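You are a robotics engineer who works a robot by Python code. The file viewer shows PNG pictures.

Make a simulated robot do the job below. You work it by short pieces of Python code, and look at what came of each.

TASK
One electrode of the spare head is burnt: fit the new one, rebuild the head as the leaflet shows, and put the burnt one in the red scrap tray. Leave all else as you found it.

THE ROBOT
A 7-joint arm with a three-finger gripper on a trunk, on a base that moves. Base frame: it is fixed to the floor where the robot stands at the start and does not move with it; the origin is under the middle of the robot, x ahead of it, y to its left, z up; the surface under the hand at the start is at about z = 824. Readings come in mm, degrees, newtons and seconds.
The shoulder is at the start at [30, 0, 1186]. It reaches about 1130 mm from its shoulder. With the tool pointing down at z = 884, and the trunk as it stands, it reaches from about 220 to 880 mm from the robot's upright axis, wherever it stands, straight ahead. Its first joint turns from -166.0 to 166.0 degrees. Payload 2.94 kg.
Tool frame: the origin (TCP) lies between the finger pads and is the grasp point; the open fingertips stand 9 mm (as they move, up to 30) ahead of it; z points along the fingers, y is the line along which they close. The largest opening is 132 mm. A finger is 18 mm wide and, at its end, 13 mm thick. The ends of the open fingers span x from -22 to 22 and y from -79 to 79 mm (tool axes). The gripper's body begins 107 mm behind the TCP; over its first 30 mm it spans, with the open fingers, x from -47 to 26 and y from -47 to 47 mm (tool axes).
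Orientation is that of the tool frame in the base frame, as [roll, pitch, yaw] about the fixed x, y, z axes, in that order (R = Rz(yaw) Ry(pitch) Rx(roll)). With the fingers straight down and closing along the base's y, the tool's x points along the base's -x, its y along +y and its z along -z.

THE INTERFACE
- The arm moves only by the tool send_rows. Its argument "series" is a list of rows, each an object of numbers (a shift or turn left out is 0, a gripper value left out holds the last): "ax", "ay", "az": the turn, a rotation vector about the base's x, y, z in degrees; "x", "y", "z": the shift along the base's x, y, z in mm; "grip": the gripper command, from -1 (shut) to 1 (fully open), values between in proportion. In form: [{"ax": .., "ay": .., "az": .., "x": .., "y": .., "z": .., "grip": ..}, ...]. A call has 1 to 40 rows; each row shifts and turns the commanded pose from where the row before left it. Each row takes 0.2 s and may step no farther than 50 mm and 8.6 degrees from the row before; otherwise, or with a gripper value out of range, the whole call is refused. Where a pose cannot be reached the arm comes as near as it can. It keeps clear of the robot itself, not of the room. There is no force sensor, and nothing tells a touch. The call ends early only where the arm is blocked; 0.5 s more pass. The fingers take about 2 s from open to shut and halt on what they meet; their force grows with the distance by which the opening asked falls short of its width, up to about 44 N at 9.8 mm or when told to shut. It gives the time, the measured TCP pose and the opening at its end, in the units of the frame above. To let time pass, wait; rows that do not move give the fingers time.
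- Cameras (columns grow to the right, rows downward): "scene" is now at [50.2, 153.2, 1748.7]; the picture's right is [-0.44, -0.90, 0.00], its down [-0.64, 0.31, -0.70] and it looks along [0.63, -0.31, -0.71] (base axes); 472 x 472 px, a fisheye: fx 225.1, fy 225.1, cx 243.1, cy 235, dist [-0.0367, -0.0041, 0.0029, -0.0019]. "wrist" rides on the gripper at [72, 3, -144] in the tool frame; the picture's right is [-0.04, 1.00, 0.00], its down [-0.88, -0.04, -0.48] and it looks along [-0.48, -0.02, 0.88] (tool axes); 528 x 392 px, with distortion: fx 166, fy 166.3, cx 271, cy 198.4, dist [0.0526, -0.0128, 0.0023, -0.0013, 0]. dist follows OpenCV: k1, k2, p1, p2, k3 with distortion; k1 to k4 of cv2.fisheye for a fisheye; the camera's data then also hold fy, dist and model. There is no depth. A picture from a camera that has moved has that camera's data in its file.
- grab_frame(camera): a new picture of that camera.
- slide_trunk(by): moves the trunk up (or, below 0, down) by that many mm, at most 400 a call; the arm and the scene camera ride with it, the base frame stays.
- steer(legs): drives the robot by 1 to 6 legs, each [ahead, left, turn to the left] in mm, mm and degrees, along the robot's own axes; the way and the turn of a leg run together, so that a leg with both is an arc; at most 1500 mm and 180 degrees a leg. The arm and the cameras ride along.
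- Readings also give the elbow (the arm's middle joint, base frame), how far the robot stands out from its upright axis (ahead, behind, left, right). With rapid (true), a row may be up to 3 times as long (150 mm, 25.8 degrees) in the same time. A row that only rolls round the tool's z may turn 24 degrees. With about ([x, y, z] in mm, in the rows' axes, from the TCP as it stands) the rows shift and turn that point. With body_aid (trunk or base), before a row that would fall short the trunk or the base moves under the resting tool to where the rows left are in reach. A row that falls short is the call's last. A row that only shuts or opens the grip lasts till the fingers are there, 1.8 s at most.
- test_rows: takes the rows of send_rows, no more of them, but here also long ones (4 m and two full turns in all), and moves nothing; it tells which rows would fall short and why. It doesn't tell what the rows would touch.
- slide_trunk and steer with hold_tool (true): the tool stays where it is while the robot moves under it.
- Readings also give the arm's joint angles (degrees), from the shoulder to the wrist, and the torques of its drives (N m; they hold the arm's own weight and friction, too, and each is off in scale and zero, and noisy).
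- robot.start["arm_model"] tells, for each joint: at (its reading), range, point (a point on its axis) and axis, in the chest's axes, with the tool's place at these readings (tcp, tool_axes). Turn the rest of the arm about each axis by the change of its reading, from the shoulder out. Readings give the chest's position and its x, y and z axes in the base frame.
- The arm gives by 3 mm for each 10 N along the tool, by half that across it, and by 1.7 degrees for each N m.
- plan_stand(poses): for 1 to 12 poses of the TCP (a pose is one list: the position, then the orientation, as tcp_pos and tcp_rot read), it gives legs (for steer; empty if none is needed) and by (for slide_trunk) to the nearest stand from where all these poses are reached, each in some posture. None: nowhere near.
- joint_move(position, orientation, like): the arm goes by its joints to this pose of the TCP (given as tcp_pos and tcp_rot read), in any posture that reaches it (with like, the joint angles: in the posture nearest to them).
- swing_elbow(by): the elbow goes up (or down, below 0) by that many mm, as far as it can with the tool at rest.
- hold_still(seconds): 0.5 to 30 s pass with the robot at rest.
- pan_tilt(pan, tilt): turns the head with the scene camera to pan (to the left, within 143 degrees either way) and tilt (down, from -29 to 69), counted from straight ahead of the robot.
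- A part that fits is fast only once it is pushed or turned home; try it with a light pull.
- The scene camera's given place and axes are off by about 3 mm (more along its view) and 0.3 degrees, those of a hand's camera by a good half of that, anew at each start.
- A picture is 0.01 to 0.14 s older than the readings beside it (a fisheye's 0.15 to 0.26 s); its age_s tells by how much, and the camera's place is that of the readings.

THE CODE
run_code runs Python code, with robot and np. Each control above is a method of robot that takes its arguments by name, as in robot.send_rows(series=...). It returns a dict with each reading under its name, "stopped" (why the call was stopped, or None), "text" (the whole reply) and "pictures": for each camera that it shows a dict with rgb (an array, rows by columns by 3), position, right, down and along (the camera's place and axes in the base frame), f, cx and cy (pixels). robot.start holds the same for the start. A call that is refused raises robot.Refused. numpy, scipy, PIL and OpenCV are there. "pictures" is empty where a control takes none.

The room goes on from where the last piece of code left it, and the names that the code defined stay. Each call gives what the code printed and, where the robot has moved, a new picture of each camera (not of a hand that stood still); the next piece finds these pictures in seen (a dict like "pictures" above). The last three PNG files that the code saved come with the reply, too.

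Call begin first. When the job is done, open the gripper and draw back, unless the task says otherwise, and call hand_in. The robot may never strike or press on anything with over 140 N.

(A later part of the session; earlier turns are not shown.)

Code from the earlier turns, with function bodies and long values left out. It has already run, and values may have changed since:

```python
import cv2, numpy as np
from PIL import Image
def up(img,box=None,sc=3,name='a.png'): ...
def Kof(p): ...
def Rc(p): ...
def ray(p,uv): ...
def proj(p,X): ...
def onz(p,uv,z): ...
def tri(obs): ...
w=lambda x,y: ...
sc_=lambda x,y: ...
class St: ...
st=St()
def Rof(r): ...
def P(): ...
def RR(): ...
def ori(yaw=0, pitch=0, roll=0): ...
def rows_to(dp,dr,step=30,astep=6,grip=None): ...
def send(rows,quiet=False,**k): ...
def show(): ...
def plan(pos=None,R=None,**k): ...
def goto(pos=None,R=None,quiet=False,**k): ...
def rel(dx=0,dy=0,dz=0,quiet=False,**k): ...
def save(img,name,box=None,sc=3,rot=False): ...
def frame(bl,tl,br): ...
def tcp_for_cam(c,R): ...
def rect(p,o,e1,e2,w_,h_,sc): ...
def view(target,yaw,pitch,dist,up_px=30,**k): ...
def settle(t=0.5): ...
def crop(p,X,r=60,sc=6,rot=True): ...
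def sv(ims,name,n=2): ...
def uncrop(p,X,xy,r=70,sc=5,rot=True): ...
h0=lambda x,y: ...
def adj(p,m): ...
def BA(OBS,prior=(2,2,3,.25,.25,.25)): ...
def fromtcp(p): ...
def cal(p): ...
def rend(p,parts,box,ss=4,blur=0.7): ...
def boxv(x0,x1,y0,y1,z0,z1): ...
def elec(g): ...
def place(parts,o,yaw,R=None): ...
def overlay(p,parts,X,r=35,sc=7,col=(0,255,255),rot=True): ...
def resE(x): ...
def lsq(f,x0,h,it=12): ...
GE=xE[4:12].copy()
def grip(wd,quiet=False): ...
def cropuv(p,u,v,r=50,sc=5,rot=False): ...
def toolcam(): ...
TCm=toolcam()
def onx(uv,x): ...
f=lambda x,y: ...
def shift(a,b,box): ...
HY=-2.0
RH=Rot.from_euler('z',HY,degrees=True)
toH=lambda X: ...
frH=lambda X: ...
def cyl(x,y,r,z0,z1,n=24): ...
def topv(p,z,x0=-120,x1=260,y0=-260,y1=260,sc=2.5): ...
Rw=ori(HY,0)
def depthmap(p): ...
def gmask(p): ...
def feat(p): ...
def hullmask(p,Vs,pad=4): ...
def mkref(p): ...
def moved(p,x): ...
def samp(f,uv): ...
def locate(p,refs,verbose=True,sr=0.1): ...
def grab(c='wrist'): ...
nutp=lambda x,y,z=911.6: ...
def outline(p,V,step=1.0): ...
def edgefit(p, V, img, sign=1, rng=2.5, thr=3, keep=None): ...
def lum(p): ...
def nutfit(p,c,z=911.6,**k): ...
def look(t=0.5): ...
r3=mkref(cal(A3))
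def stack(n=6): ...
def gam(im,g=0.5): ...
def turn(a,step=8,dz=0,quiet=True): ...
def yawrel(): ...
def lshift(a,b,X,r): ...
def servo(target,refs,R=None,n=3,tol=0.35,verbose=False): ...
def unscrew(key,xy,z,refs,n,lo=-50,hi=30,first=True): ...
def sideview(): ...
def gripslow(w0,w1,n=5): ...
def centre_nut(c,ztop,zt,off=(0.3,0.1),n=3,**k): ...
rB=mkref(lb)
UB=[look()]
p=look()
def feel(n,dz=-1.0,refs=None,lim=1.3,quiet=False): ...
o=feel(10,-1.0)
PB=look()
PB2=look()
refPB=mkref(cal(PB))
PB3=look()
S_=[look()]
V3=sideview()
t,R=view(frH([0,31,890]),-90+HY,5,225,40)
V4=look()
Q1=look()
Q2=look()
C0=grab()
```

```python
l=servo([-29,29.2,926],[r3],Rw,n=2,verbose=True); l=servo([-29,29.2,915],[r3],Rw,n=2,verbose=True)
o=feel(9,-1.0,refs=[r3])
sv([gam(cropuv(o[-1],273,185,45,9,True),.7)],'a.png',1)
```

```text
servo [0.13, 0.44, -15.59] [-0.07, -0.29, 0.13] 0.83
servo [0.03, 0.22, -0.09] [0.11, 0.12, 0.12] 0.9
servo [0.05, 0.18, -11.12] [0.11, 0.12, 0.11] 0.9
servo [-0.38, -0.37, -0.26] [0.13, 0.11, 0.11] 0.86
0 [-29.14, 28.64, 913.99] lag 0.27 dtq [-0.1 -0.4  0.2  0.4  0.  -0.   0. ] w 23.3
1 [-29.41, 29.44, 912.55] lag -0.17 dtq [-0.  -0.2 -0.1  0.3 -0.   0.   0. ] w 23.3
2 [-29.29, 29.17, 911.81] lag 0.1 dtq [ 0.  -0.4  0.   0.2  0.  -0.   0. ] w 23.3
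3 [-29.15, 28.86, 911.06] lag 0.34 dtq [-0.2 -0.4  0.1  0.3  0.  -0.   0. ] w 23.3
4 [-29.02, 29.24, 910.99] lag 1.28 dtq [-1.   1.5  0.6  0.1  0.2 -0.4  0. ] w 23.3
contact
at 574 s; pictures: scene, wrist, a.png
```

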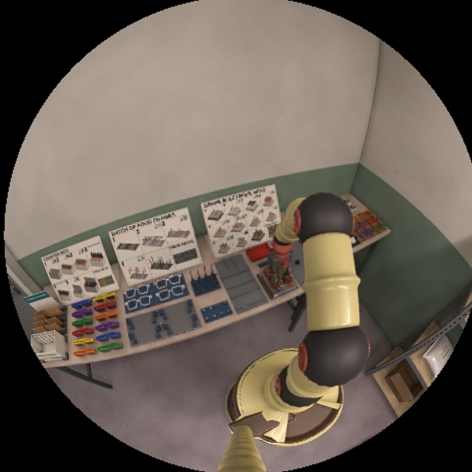

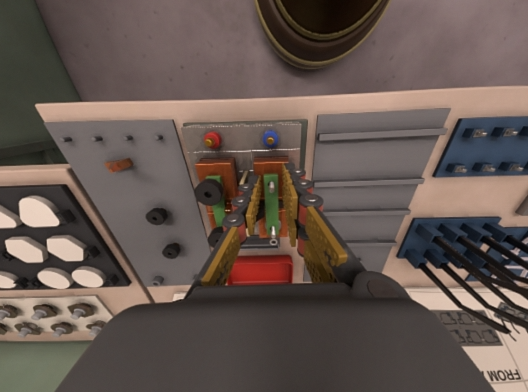

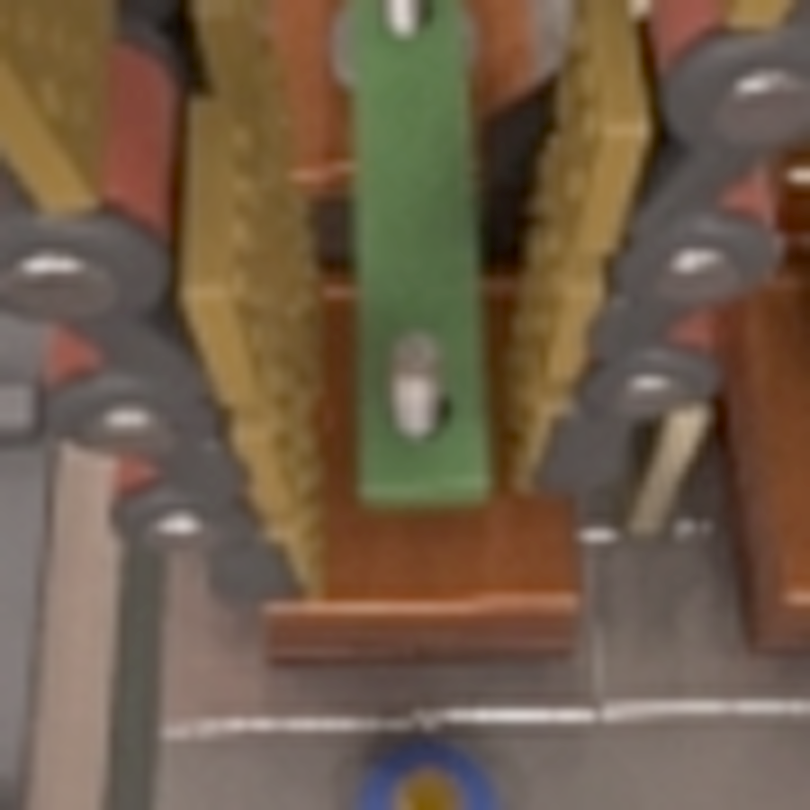

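```python
rel(0,-0.3,2.3,quiet=True); G0=look(); locate(G0,[r3]); show()
gripslow(23,9,3); G1=look(); show(); lG=locate(G1,[r3]); rS=mkref(lG)
US=[G1]
for k in range(2):
    rel(0,0,2,step=1,quiet=True); p=look(); US.append(p); locate(p,[rS]); print(st.r['joint torques'],st.r['grip_width'])
sv([gam(cropuv(p,273,200,45,7,True),.7) for p in [G0]+US],'a.png',2)
```

```text
loc [-28.81, 28.83, 911.56] rot [-0.09, -0.02, 0.39] corr [-0.33, -1.68, 0.16, 0.01, -0.02, 0.09] n 10604 fit 0.84
t 574.9 pos [490.5, -230.5, 911.4] rot [-179.9, 0.0, 178.3] w 23.3 q [26.7, 5.6, 52.5, 85.8, 0.0, 35.8, -25.0] tq [-0.28, -20.88, -20.03, -10.15, -0.21, 0.04, -0.01]
t 577.6 pos [490.5, -231.8, 911.9] rot [179.8, -0.3, 178.4] w 15.3 q [26.8, 5.8, 52.3, 85.6, 0.1, 36.3, -25.2] tq [-0.91, -21.03, -20.06, -10.15, -0.17, -0.05, 0.0]
loc [-28.94, 28.56, 912.11] rot [0.17, 0.27, 0.41] corr [-0.47, -0.64, 0.21, -0.04, -0.02, 0.01] n 10642 fit 0.85
loc [-28.42, 29.19, 913.79] rot [0.17, 0.29, 0.4] corr [-1.83, -1.33, -0.31, -0.04, -0.0, 0.0] n 13222 fit 0.89
[-0.69, -21.08, -19.97, -9.85, -0.19, -0.1, 0.02] 15.3
loc [-29.18, 28.96, 915.63] rot [0.17, 0.28, 0.41] corr [0.71, -0.94, -1.27, -0.04, -0.02, 0.01] n 13172 fit 0.9
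[-1.01, -21.04, -19.97, -10.06, -0.22, -0.06, 0.01] 15.3
at 580 s; pictures: scene, wrist, a.png
```

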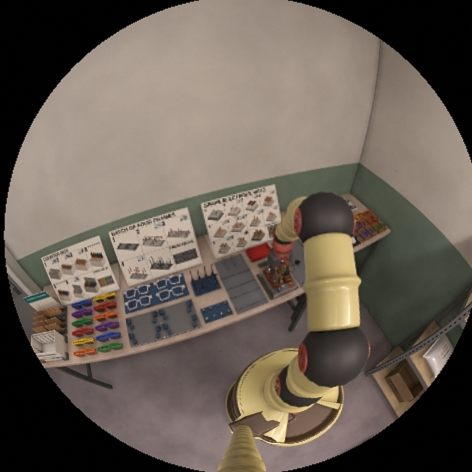

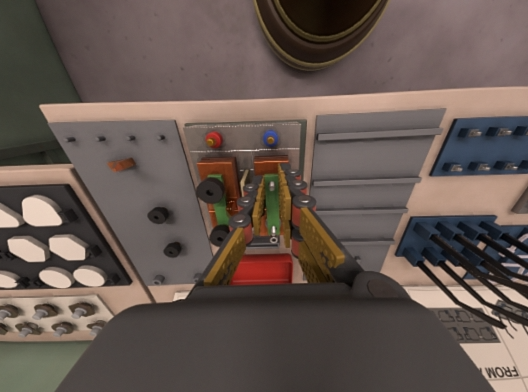

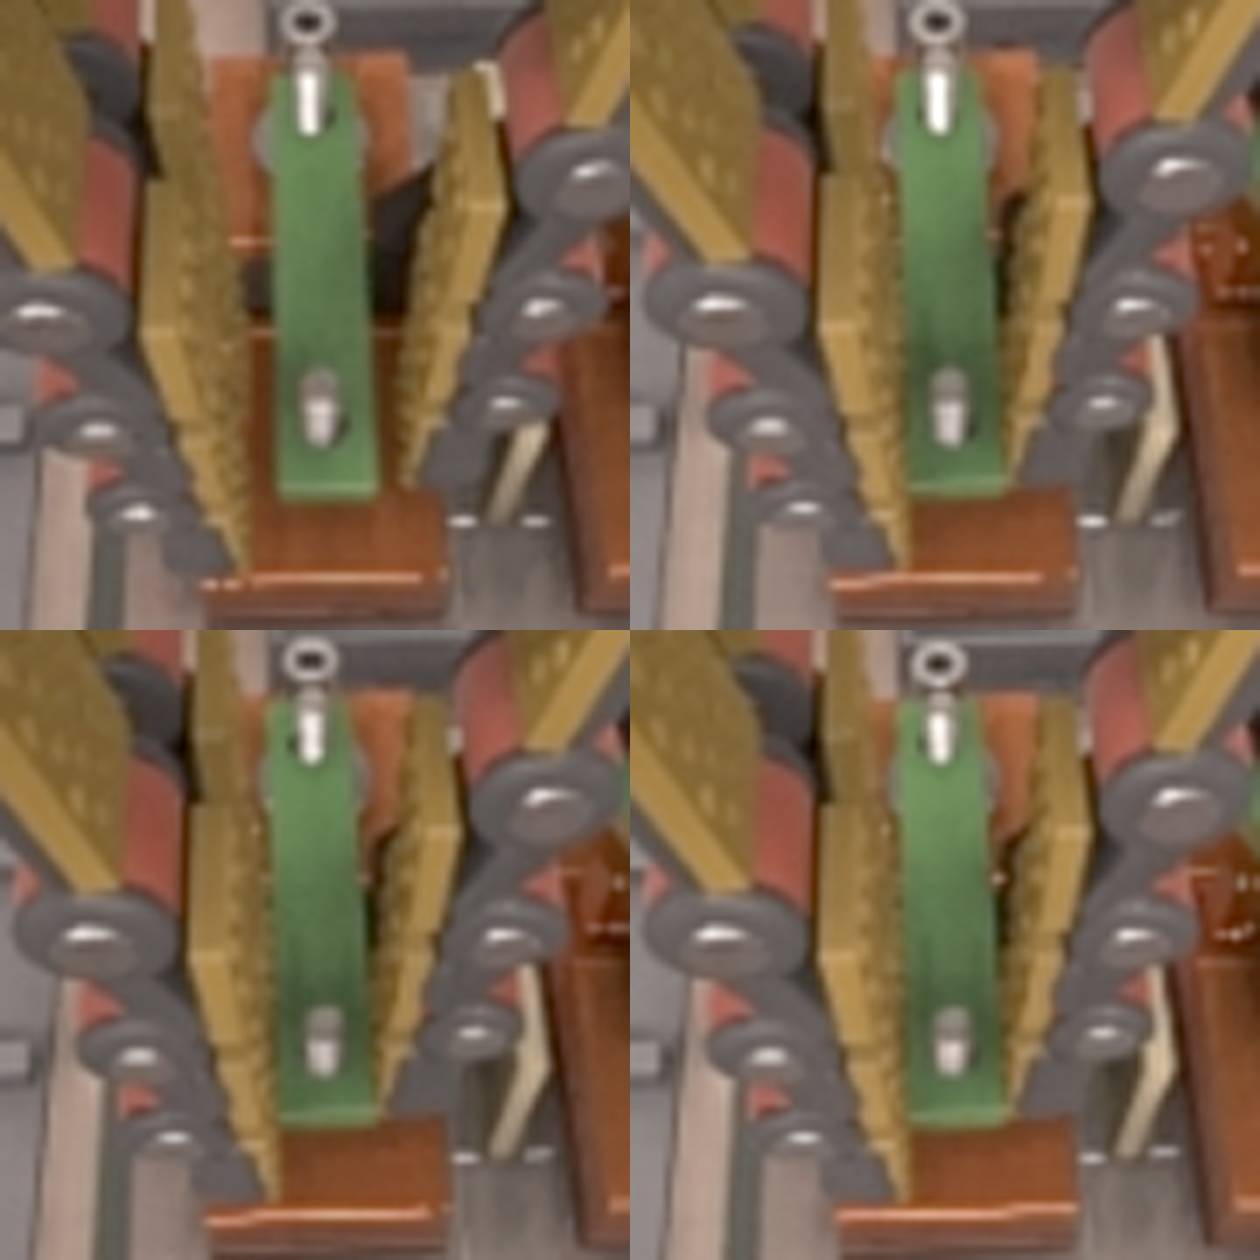

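```python
for k in range(7):
    rel(0,0,3,step=1.5,quiet=True); p=look(); US.append(p); locate(p,[rS]); print(st.r['joint torques'],st.r['grip_width'])
sv([gam(cropuv(p,273,205,40,6,True),.7) for p in US[4:]],'a.png',3)
```

```text
loc [-29.03, 28.65, 918.23] rot [0.16, 0.27, 0.4] corr [-0.56, -1.85, -0.57, -0.04, -0.02, 0.0] n 13194 fit 0.87
[-0.73, -20.98, -19.83, -9.95, -0.18, -0.06, 0.01] 15.3
loc [-29.56, 28.58, 921.12] rot [0.14, 0.26, 0.4] corr [-0.49, -0.3, -0.18, 0.03, -0.03, -0.0] n 13226 fit 0.86
[-1.13, -20.91, -19.79, -10.0, -0.21, -0.02, 0.01] 15.3
loc [-28.87, 28.99, 924.81] rot [0.12, 0.27, 0.4] corr [-0.68, -2.02, -0.29, 0.02, -0.03, -0.0] n 13203 fit 0.84
[-1.01, -21.3, -19.79, -10.12, -0.18, -0.09, 0.0] 15.3
loc [-29.59, 28.94, 927.48] rot [0.13, 0.26, 0.4] corr [-0.4, -0.44, -0.82, 0.02, -0.03, 0.0] n 13217 fit 0.83
[-0.78, -20.89, -19.87, -9.94, -0.18, -0.1, 0.02] 15.3
loc [-29.03, 29.16, 930.61] rot [0.12, 0.28, 0.4] corr [-0.73, -1.94, 0.21, 0.01, -0.02, -0.0] n 13191 fit 0.82
[-0.83, -20.67, -20.01, -10.05, -0.2, -0.12, 0.0] 15.3
loc [-29.62, 28.69, 933.8] rot [0.17, 0.27, 0.4] corr [-0.64, -0.59, -0.7, -0.04, -0.02, 0.0] n 13216 fit 0.81
[-0.96, -20.42, -19.99, -10.51, -0.22, -0.03, 0.02] 15.3
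loc [-28.83, 29.17, 936.46] rot [0.12, 0.27, 0.39] corr [-0.93, -1.64, -0.24, 0.01, -0.03, -0.01] n 13204 fit 0.8
[-0.68, -20.69, -19.87, -10.39, -0.15, -0.07, 0.01] 15.3
at 589 s; pictures: scene, wrist, a.png
```

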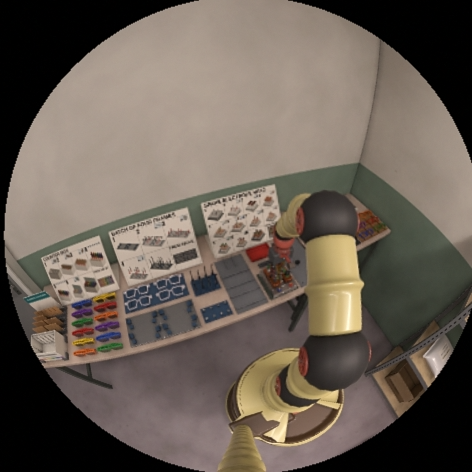

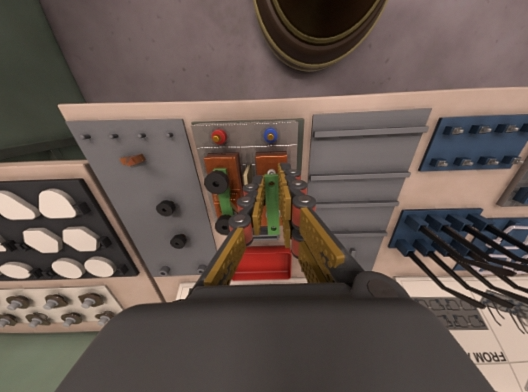

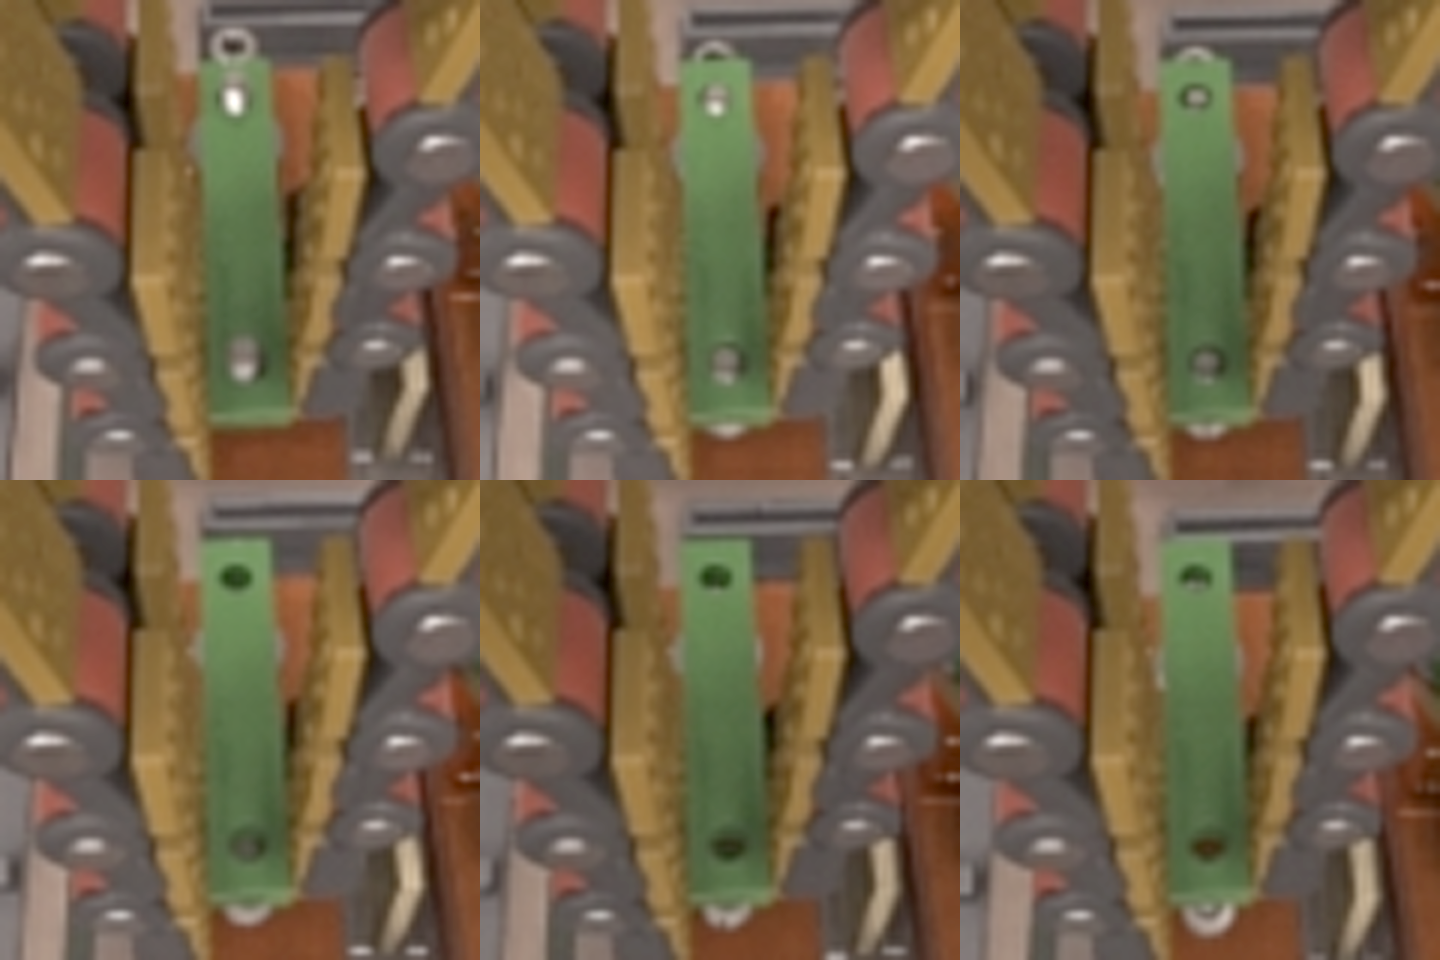

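```python
HOLD_S=US[-1]
def ontz(uv,z):
    d=ray(TCm,uv); return TCm['position']+d*(z-TCm['position'][2])/d[2]
def darkc(p,u,v,r=4,ch=1):
    u0,v0=int(round(u)),int(round(v)); im=p['rgb'][v0-r:v0+r+1,u0-r:u0+r+1,ch].astype(float); bg=np.median(np.r_[im[0],im[-1],im[:,0],im[:,-1]]); wt=np.clip(bg*.85-im,0,None)
    yy,xx=np.mgrid[-r:r+1,-r:r+1]; return np.array([u0+(wt*xx).sum()/wt.sum(),v0+(wt*yy).sum()/wt.sum()])
cu=lambda x,y,u=273,v=205,r=40,sc=6:(u-r+(2*r*sc-1-x+.5)/sc-.5,v-r+(2*r*sc-1-y+.5)/sc-.5)
hA=darkc(US[-2],*cu(248,367)); hB=darkc(US[-2],*cu(236,97)); print(hA,hB,ontz(hA,20.6),ontz(hB,20.6))
rel(0,0,35,step=10,quiet=True); goto(frH([162,144,972]),Rw,quiet=True); goto(frH([162,144,885]),Rw,step=20,quiet=True)
rQ=mkref(cal(Q1)); l=servo([162,143.8,866],[rQ],Rw,verbose=True); p=look(); l=locate(p,[rQ])
sv([overlay(l,[frH(boxv(157,226,140,147.6,832,832))],frH([185,144,835]),45,9)],'a.png',1)
```

```text
[270.5 183.6] [273.3 228.2] [ 0.9 -0.8 20.6] [-59.9   0.3  20.6]
servo [0.58, 2.26, -18.14] [0.14, 0.18, 0.07] 0.69
servo [-0.38, 0.04, -0.47] [-0.27, 0.1, 0.22] 0.7
servo [0.53, -0.15, -0.46] [0.05, -0.2, -0.33] 0.7
loc [162.0, 143.68, 865.46] rot [-0.14, 0.29, -0.14] corr [-0.23, -1.26, 0.66, -0.05, -0.01, 0.06] n 2762 fit 0.69
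at 599 s; pictures: scene, wrist, a.png
```

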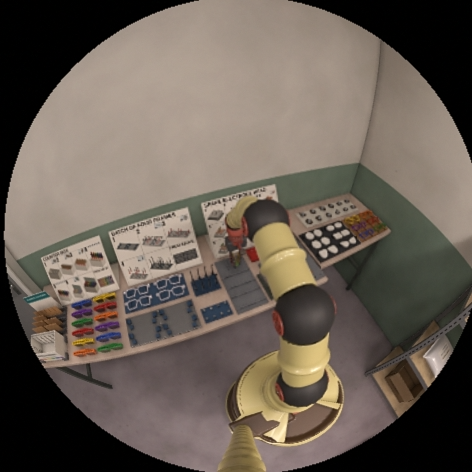

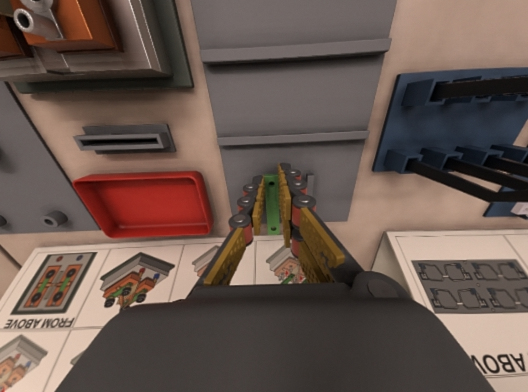

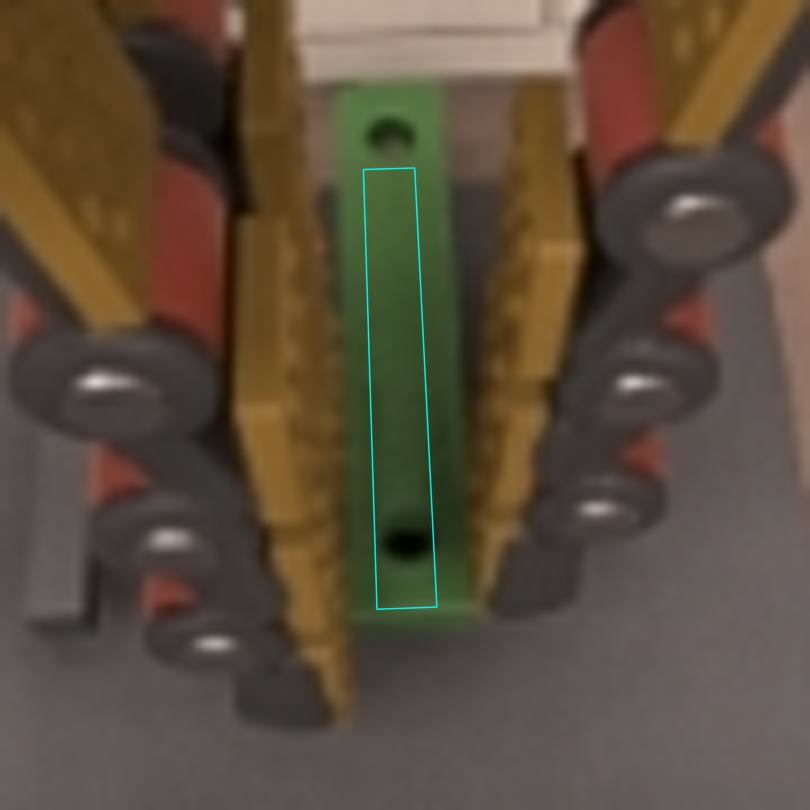

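```python
rel(0,0.3,-3,quiet=True); o=feel(10,-1.0)
sv([gam(cropuv(p,273,205,40,7,True),.7) for p in (o[0],o[-1])],'a.png',2)
```

```text
0 [161.29, 145.04, 860.75] lag 0.34 dtq [ 0.2 -0.1 -0.1  0.2  0.   0.  -0. ] w 15.3
1 [161.05, 144.49, 859.98] lag 0.58 dtq [ 0.1 -0.5  0.1  0.3  0.  -0.  -0. ] w 15.3
2 [161.19, 144.83, 859.23] lag 0.82 dtq [ 0.2 -0.3 -0.1  0.2  0.  -0.  -0. ] w 15.3
3 [161.21, 144.49, 858.29] lag 0.89 dtq [-0.1  0.7  1.1  1.   0.1 -0.  -0.1] w 15.3
4 [161.35, 144.56, 858.3] lag 1.9 dtq [-0.5  2.5  1.9  1.1  0.2 -0.2 -0. ] w 15.3
contact
at 605 s; pictures: scene, wrist, a.png
```

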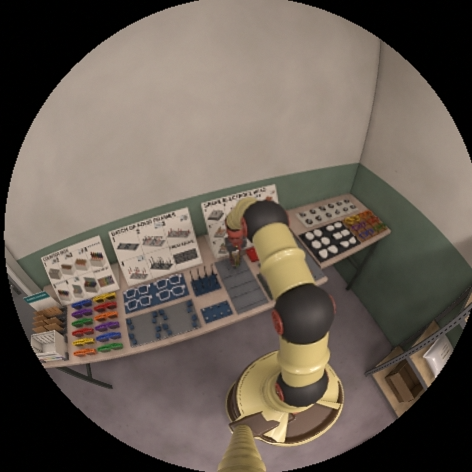

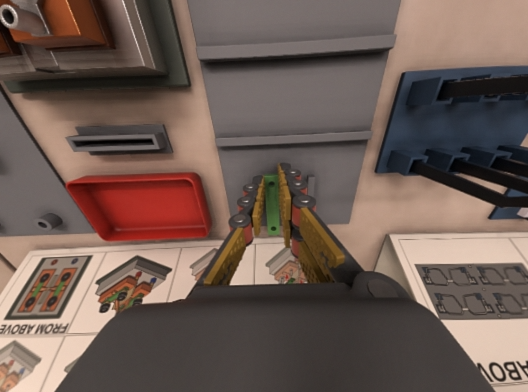

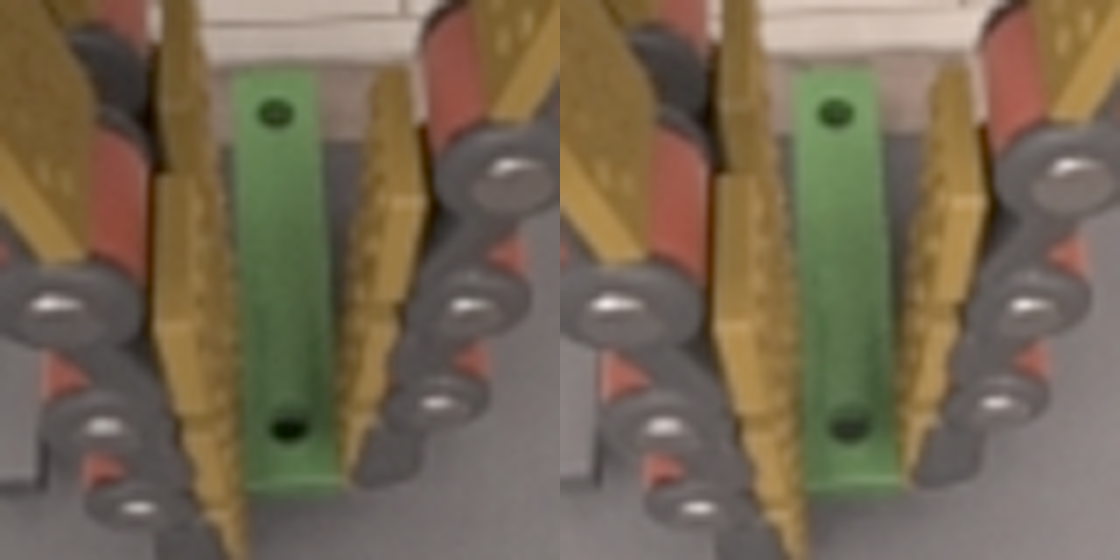

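```python
rel(0,0,1.2,quiet=True); PS=look(); show(); gripslow(9,18,3); grip(26,True); PS2=look(); refPS=mkref(cal(PS)); locate(PS2,[refPS]); print(toH(PS['tcp']))
rel(0,0,20,step=8,quiet=True); PS3=look(); rel(-10,0,95,quiet=True)
sv([gam(cropuv(p,273,200,40,6,True),.7) for p in (PS,PS2,PS3)],'b.png',3)
Re=ori(-90+HY,0)
goto(frH([60,31,978]),Rw,quiet=True); D0=look()
goto(frH([0,27,985]),Re,quiet=True); D1=look()
goto(frH([0,-20,985]),Re,quiet=True); D2=look()
goto(frH([0,27,962]),Re); D3=look()
sv([gam(crop(cal(p),frH([0,31,885]),35,10),.7) for p in (D0,D1,D2,D3)],'a.png',2)
```

```text
t 606.0 pos [684.4, -123.1, 859.6] rot [-179.9, -0.2, 177.9] w 15.3 q [10.7, 31.8, 41.8, 62.4, 0.0, 43.9, -8.5] tq [-0.41, -28.78, -20.38, -10.15, -0.35, -0.01, 0.08]
loc [161.53, 144.63, 859.48] rot [-0.05, 0.32, -0.12] corr [-0.77, -0.79, 0.58, -0.06, 0.02, 0.08] n 6617 fit 0.94
[161.5 144.6 859.6]
t 620.5 pos [519.5, -233.1, 963.1] rot [-180.0, 0.2, 88.1] w 26.4 q [25.6, 6.6, 45.2, 85.6, -0.2, 42.3, 66.4] tq [-0.18, -22.23, -20.18, -11.26, -0.19, -0.24, 0.04]
at 621 s; pictures: scene, wrist, b.png, a.png
```

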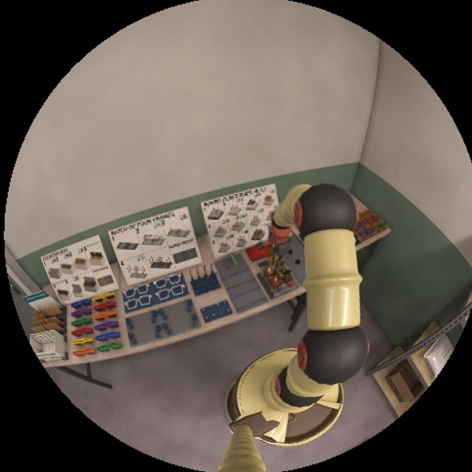

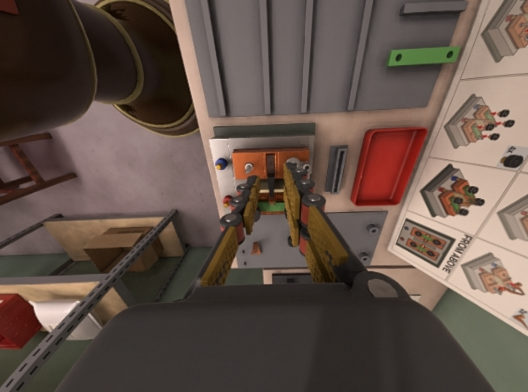

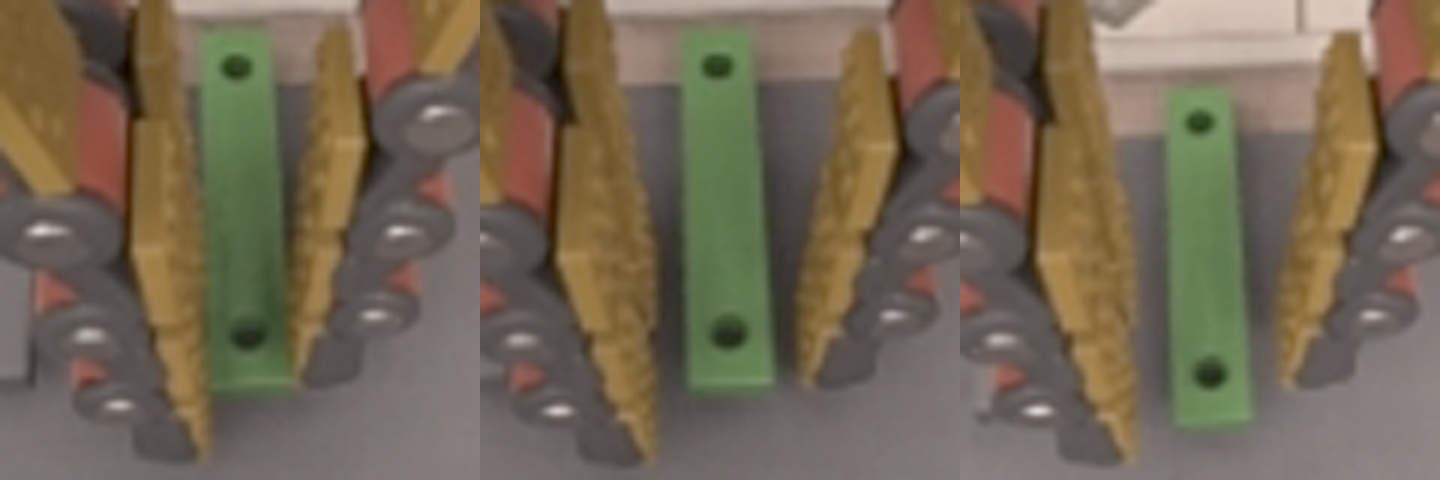

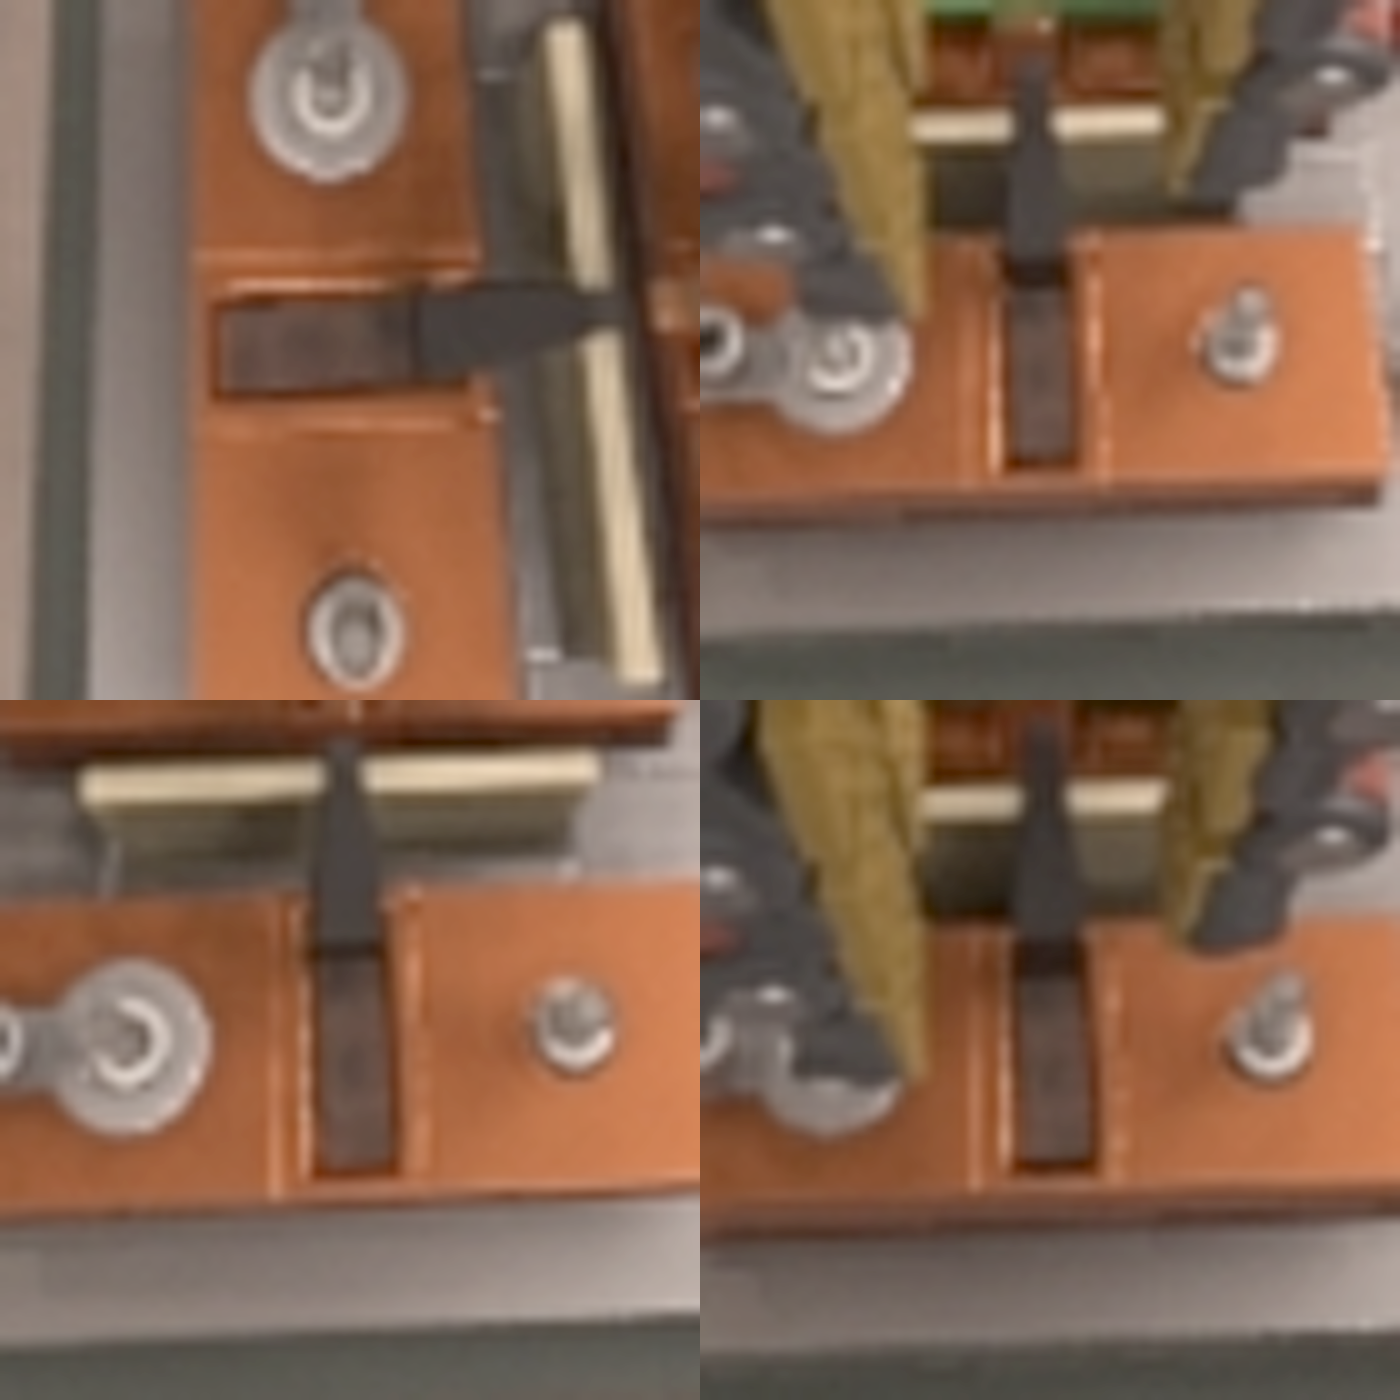

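```python
grip(17,True); D4=look(); pD=cal(D4); rE=mkref(pD)
def footfit(p,c,ztop=886.5,zbot=882.5):
    V=frH(boxv(c[0]-5,c[0]+5,c[1]-24,c[1],zbot,ztop))
    sh,gr,q=edgefit(p,V,p['rgb'][...,0].astype(float),keep=lambda uv,N:(N[:,1]<0.5),rng=2.5)
    return np.array(c)+RH.inv().apply(sh)[:2],gr,q
c,gr,q=footfit(pD,(0,46)); print(c,gr,q,toH(pD['tcp']))
for p in (D1,D2,D3): l=locate(p,[rE]); print(footfit(l,c))
def elH(cx,cy,z=879.5,yaw=0): return place(elec(GE),frH([cx,cy-30,z]),HY+90+yaw)
sv([overlay(pD,elH(*c),frH([0,28,890]),30,12),overlay(locate(D2,[rE]),elH(*c),frH([0,28,890]),30,12)],'a.png',2)
```

```text
[-0.1 47.3] 0.7020934656740662 0.8749506542684317 [  1.3  28.  961.4]
loc [-0.22, 25.9, 985.65] rot [0.02, 0.37, -89.93] corr [-0.46, 0.3, -0.05, 0.04, 0.03, -0.03] n 17896 fit 0.83
(array([ 0. , 47.7]), np.float64(0.5468565698018855), np.float64(0.7508339181460475))
loc [-0.53, -18.89, 984.08] rot [0.03, -0.1, -89.96] corr [0.97, 1.44, -0.92, 0.06, 0.01, -0.06] n 13645 fit 0.74
(array([-0.1, 48.1]), np.float64(0.6558184114517718), np.float64(0.8957517396627712))
loc [1.25, 28.69, 961.51] rot [0.02, -0.13, -89.91] corr [0.61, 0.23, -1.49, 0.03, 0.01, -0.01] n 17822 fit 0.93
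(array([-0.1, 47.7]), np.float64(0.6690035456840273), np.float64(0.8820000120586028))
loc [-0.53, -18.89, 984.08] rot [0.03, -0.1, -89.96] corr [0.97, 1.44, -0.92, 0.06, 0.01, -0.06] n 13645 fit 0.74
at 623 s; pictures: scene, wrist, a.png
```

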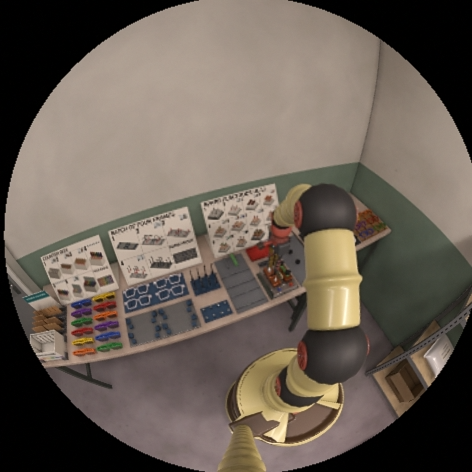

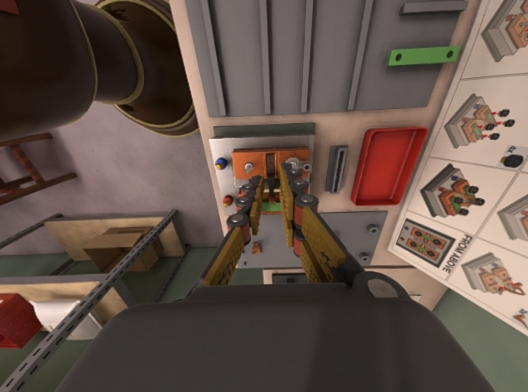

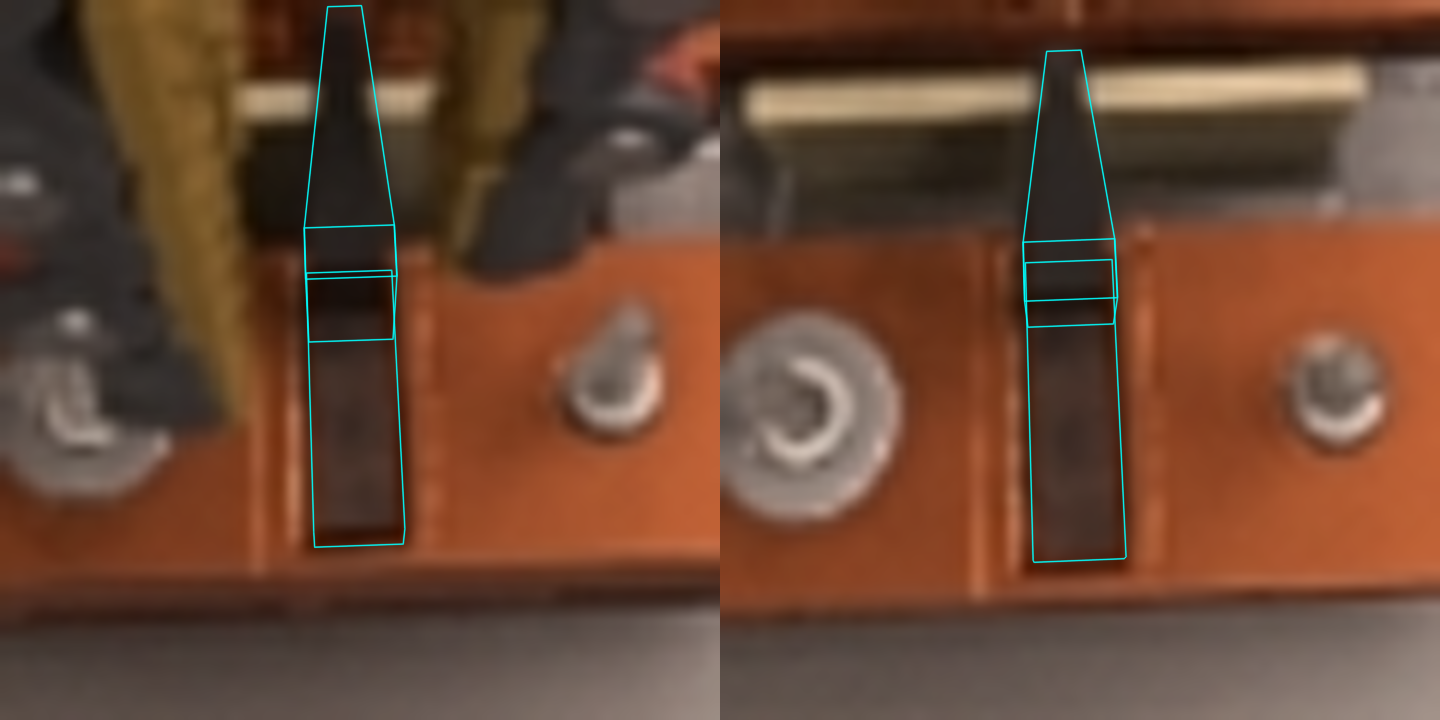

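```python
for z in (945,932,922,915):
    l=servo([0.2,28.3,z],[rE],Re,n=2); p=look(); l=locate(p,[rE]); print(footfit(l,c),st.r['joint torques'])
o=feel(7,-1.0,refs=[rE])
sv([gam(cropuv(o[-1],273,190,45,9,True),.7)],'a.png',1)
```

```text
loc [0.8, 28.52, 944.63] rot [-0.49, -0.04, -90.39] corr [-1.04, 0.67, -0.57, -0.05, -0.03, 0.01] n 17064 fit 0.86
(array([ 0.3, 47.4]), np.float64(0.7608508730287473), np.float64(0.806008004536157)) [-0.95, -21.6, -20.31, -10.97, -0.19, -0.07, 0.03]
loc [-0.23, 28.26, 932.09] rot [0.02, 0.12, -89.85] corr [0.41, 1.95, -0.21, -0.01, -0.03, -0.05] n 16458 fit 0.81
(array([ 0.3, 47.7]), np.float64(0.6601414445300293), np.float64(0.6580939822381878)) [-0.83, -22.31, -20.09, -10.5, -0.2, -0.13, 0.02]
loc [0.43, 28.02, 921.92] rot [-0.07, 0.32, -89.9] corr [0.66, 0.59, -0.18, -0.05, -0.04, -0.0] n 15995 fit 0.77
(array([ 0.5, 47.4]), np.float64(0.7482363082238281), np.float64(0.5655168154895289)) [-0.89, -22.47, -20.29, -10.64, -0.18, -0.11, 0.06]
loc [-0.15, 28.58, 915.3] rot [0.19, -0.24, -89.88] corr [-0.1, 0.97, -1.1, -0.02, 0.03, 0.02] n 15761 fit 0.75
(array([ 0.4, 48. ]), np.float64(0.5383067143914994), np.float64(0.5352759810560332)) [-0.89, -22.5, -20.23, -10.19, -0.13, -0.12, -0.01]
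0 [-0.51, 29.04, 913.62] lag -0.66 dtq [-0.4 -0.   0.   0.2 -0.  -0.  -0. ] w 17.6
1 [-0.31, 28.7, 913.01] lag -0.27 dtq [-0.5 -0.2  0.   0.   0.   0.   0. ] w 17.6
2 [0.16, 29.29, 912.16] lag -0.13 dtq [-0.3 -0.3  0.2  0.1 -0.   0.   0. ] w 17.6
3 [0.15, 29.0, 911.27] lag -0.02 dtq [-0.5 -0.   0.1  0.2 -0.   0.   0.1] w 17.6
4 [-0.68, 28.94, 910.43] lag 0.15 dtq [-0.3  0.1 -0.1  0.2 -0.   0.   0. ] w 17.6
5 [-0.25, 29.28, 909.91] lag 0.62 dtq [-0.9  1.6  0.9  0.3  0.1 -0.2  0.1] w 17.6
contact
at 640 s; pictures: scene, wrist, a.png
```

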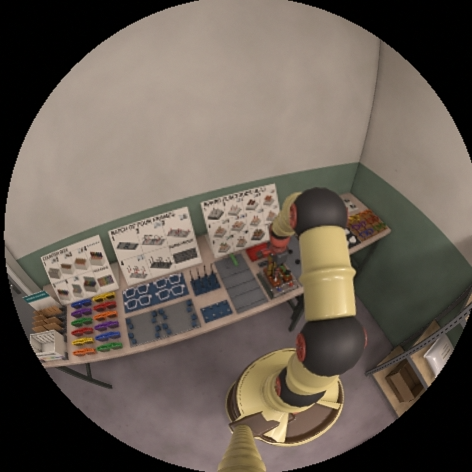

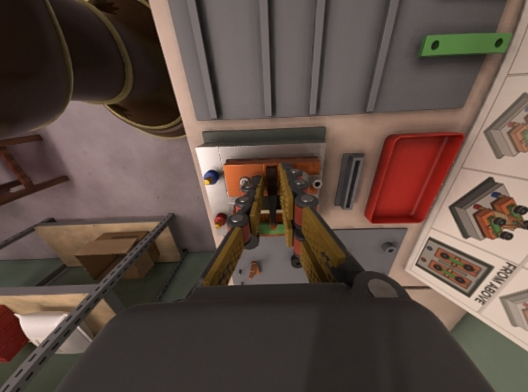

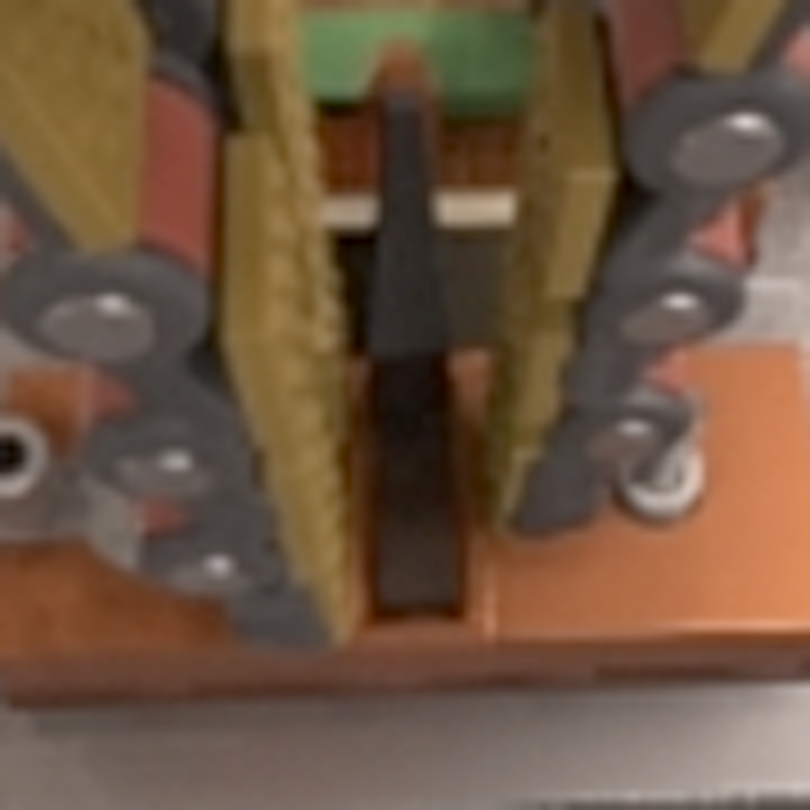

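```python
rel(0.3,0,2.2,quiet=True); K0=look(); locate(K0,[rE]); show()
gripslow(17,4,3); K1=look(); show(); lK=locate(K1,[rE]); rK=mkref(lK)
UE=[K1]
for k in range(4):
    rel(0,0,2,step=1,quiet=True); p=look(); UE.append(p); locate(p,[rK]); print(st.r['joint torques'],st.r['grip_width'])
sv([gam(cropuv(p,273,192,36,7,True),.6) for p in [K0]+UE],'a.png',3)
```

```text
loc [0.41, 28.88, 911.39] rot [-0.01, -0.01, -89.84] corr [-0.62, 1.05, -0.81, -0.01, -0.0, -0.04] n 15616 fit 0.73
t 641.3 pos [520.0, -234.2, 912.2] rot [180.0, 0.0, 88.2] w 17.6 q [25.7, 10.5, 47.4, 84.5, 0.1, 37.4, 66.1] tq [-1.07, -22.56, -20.34, -10.04, -0.17, -0.06, 0.01]
t 643.8 pos [519.1, -233.7, 911.3] rot [-179.8, -0.3, 88.1] w 9.9 q [25.8, 10.7, 47.3, 84.4, 0.4, 37.7, 65.8] tq [-0.38, -22.88, -20.64, -10.64, -0.38, -0.23, 0.08]
loc [0.26, 29.45, 910.99] rot [0.09, 0.36, -89.87] corr [0.15, 1.12, -0.31, -0.02, -0.02, 0.03] n 15786 fit 0.73
loc [0.39, 29.42, 912.49] rot [0.07, 0.39, -89.88] corr [-0.03, 0.3, -0.91, -0.01, 0.01, 0.02] n 21967 fit 0.91
[-0.33, -22.84, -20.85, -10.91, -0.39, -0.25, 0.05] 9.9
loc [0.2, 29.95, 915.04] rot [0.03, 0.32, -89.89] corr [0.8, 0.63, -0.46, 0.02, -0.01, 0.01] n 21949 fit 0.89
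[-0.94, -22.56, -20.29, -10.33, -0.14, -0.06, 0.0] 9.9
loc [0.31, 29.5, 917.48] rot [0.04, 0.34, -89.89] corr [0.4, 0.67, -0.02, 0.03, -0.0, 0.01] n 21940 fit 0.88
[-0.76, -22.49, -20.53, -10.44, -0.16, -0.1, 0.03] 9.9
loc [0.08, 30.02, 919.24] rot [0.03, 0.34, -89.89] corr [0.49, 0.5, -0.36, 0.03, 0.0, 0.01] n 21943 fit 0.87
[-0.93, -22.71, -20.29, -10.33, -0.22, -0.08, 0.07] 9.9
at 649 s; pictures: scene, wrist, a.png
```

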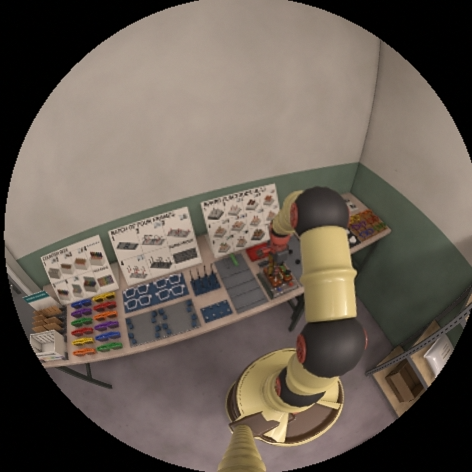

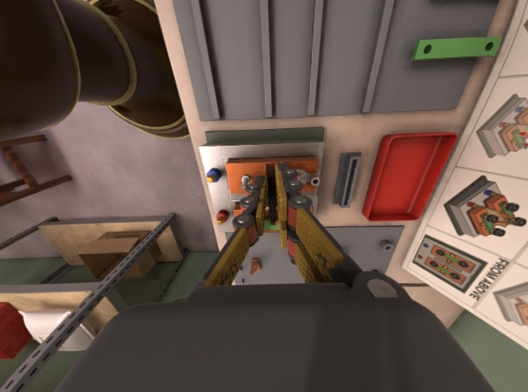

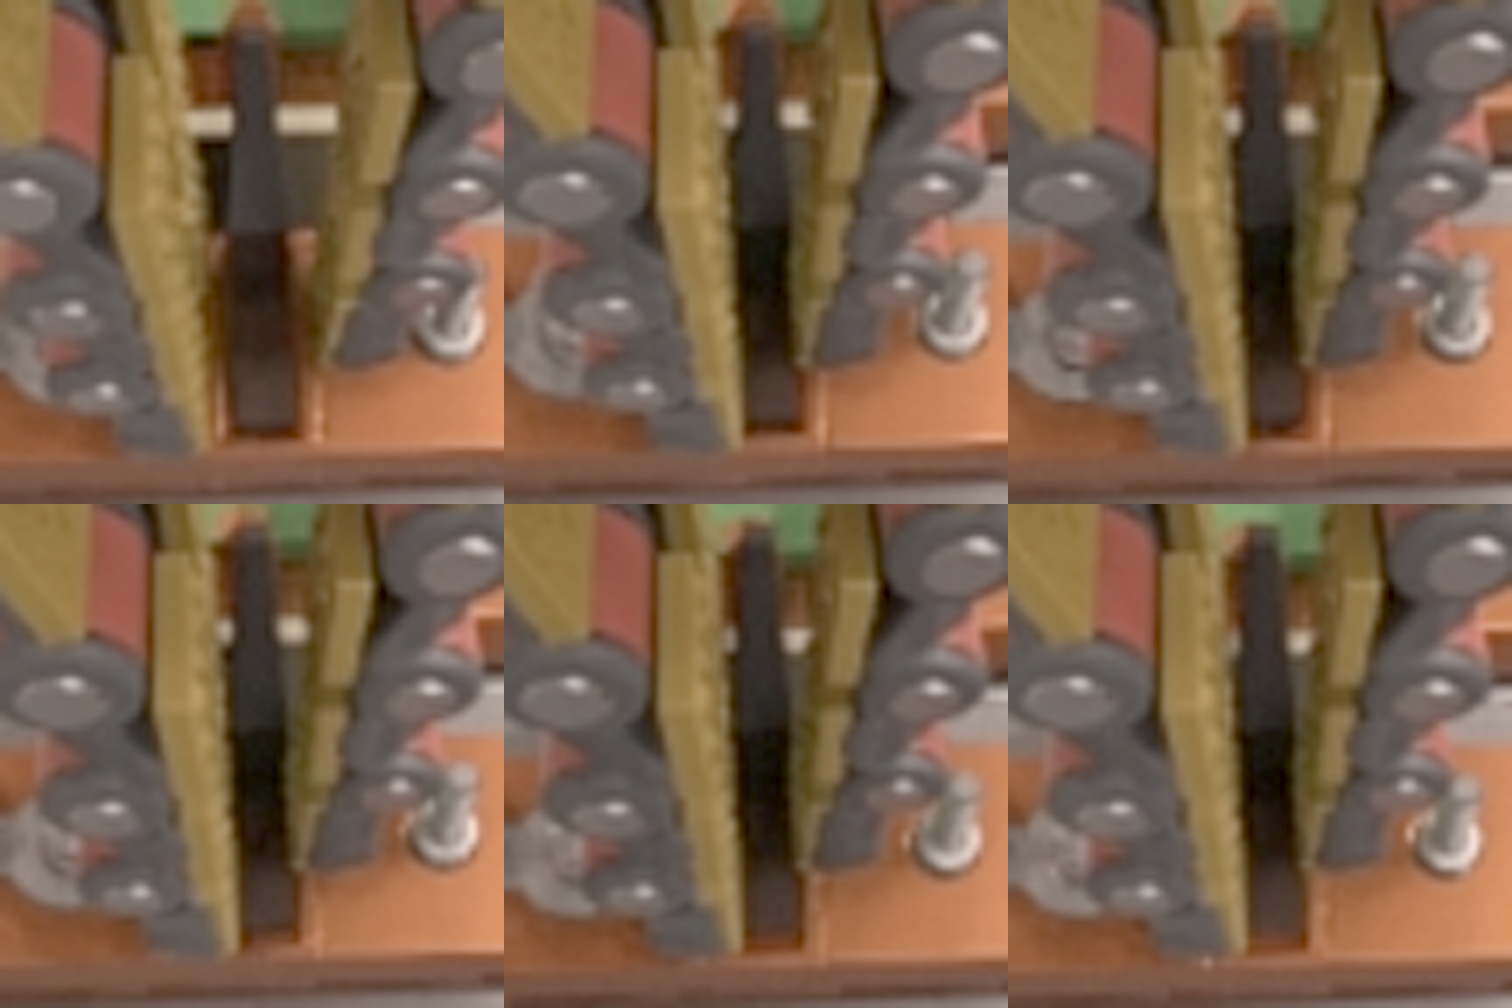

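```python
for k in range(2):
    rel(0,0,10,step=3,quiet=True); p=look(); UE.append(p); locate(p,[rK]); print(st.r['joint torques'],st.r['grip_width'])
rel(0,0,45,step=10,quiet=True); goto(frH([0,-25,985]),Re,quiet=True); PK=look()
goto(frH([185,0,985]),Re,quiet=True); goto(frH([185,0,900]),Re,step=15,quiet=True); HOLD_E=look()
sv([gam(crop(cal(PK),frH([0,31,885]),30,12),.7),gam(cropuv(HOLD_E,273,192,60,6,True),.7)],'a.png',2)
```

```text
loc [-0.1, 30.24, 929.09] rot [0.04, 0.37, -89.89] corr [-0.28, 0.63, 0.29, 0.05, 0.02, 0.01] n 21936 fit 0.83
[-0.95, -22.42, -20.14, -10.48, -0.2, -0.08, 0.04] 9.9
loc [0.57, 30.0, 939.3] rot [0.03, 0.36, -89.9] corr [0.28, 0.27, -0.8, 0.04, 0.02, 0.0] n 21911 fit 0.79
[-0.7, -22.34, -20.33, -10.76, -0.13, -0.12, 0.01] 9.9
at 659 s; pictures: scene, wrist, a.png
```

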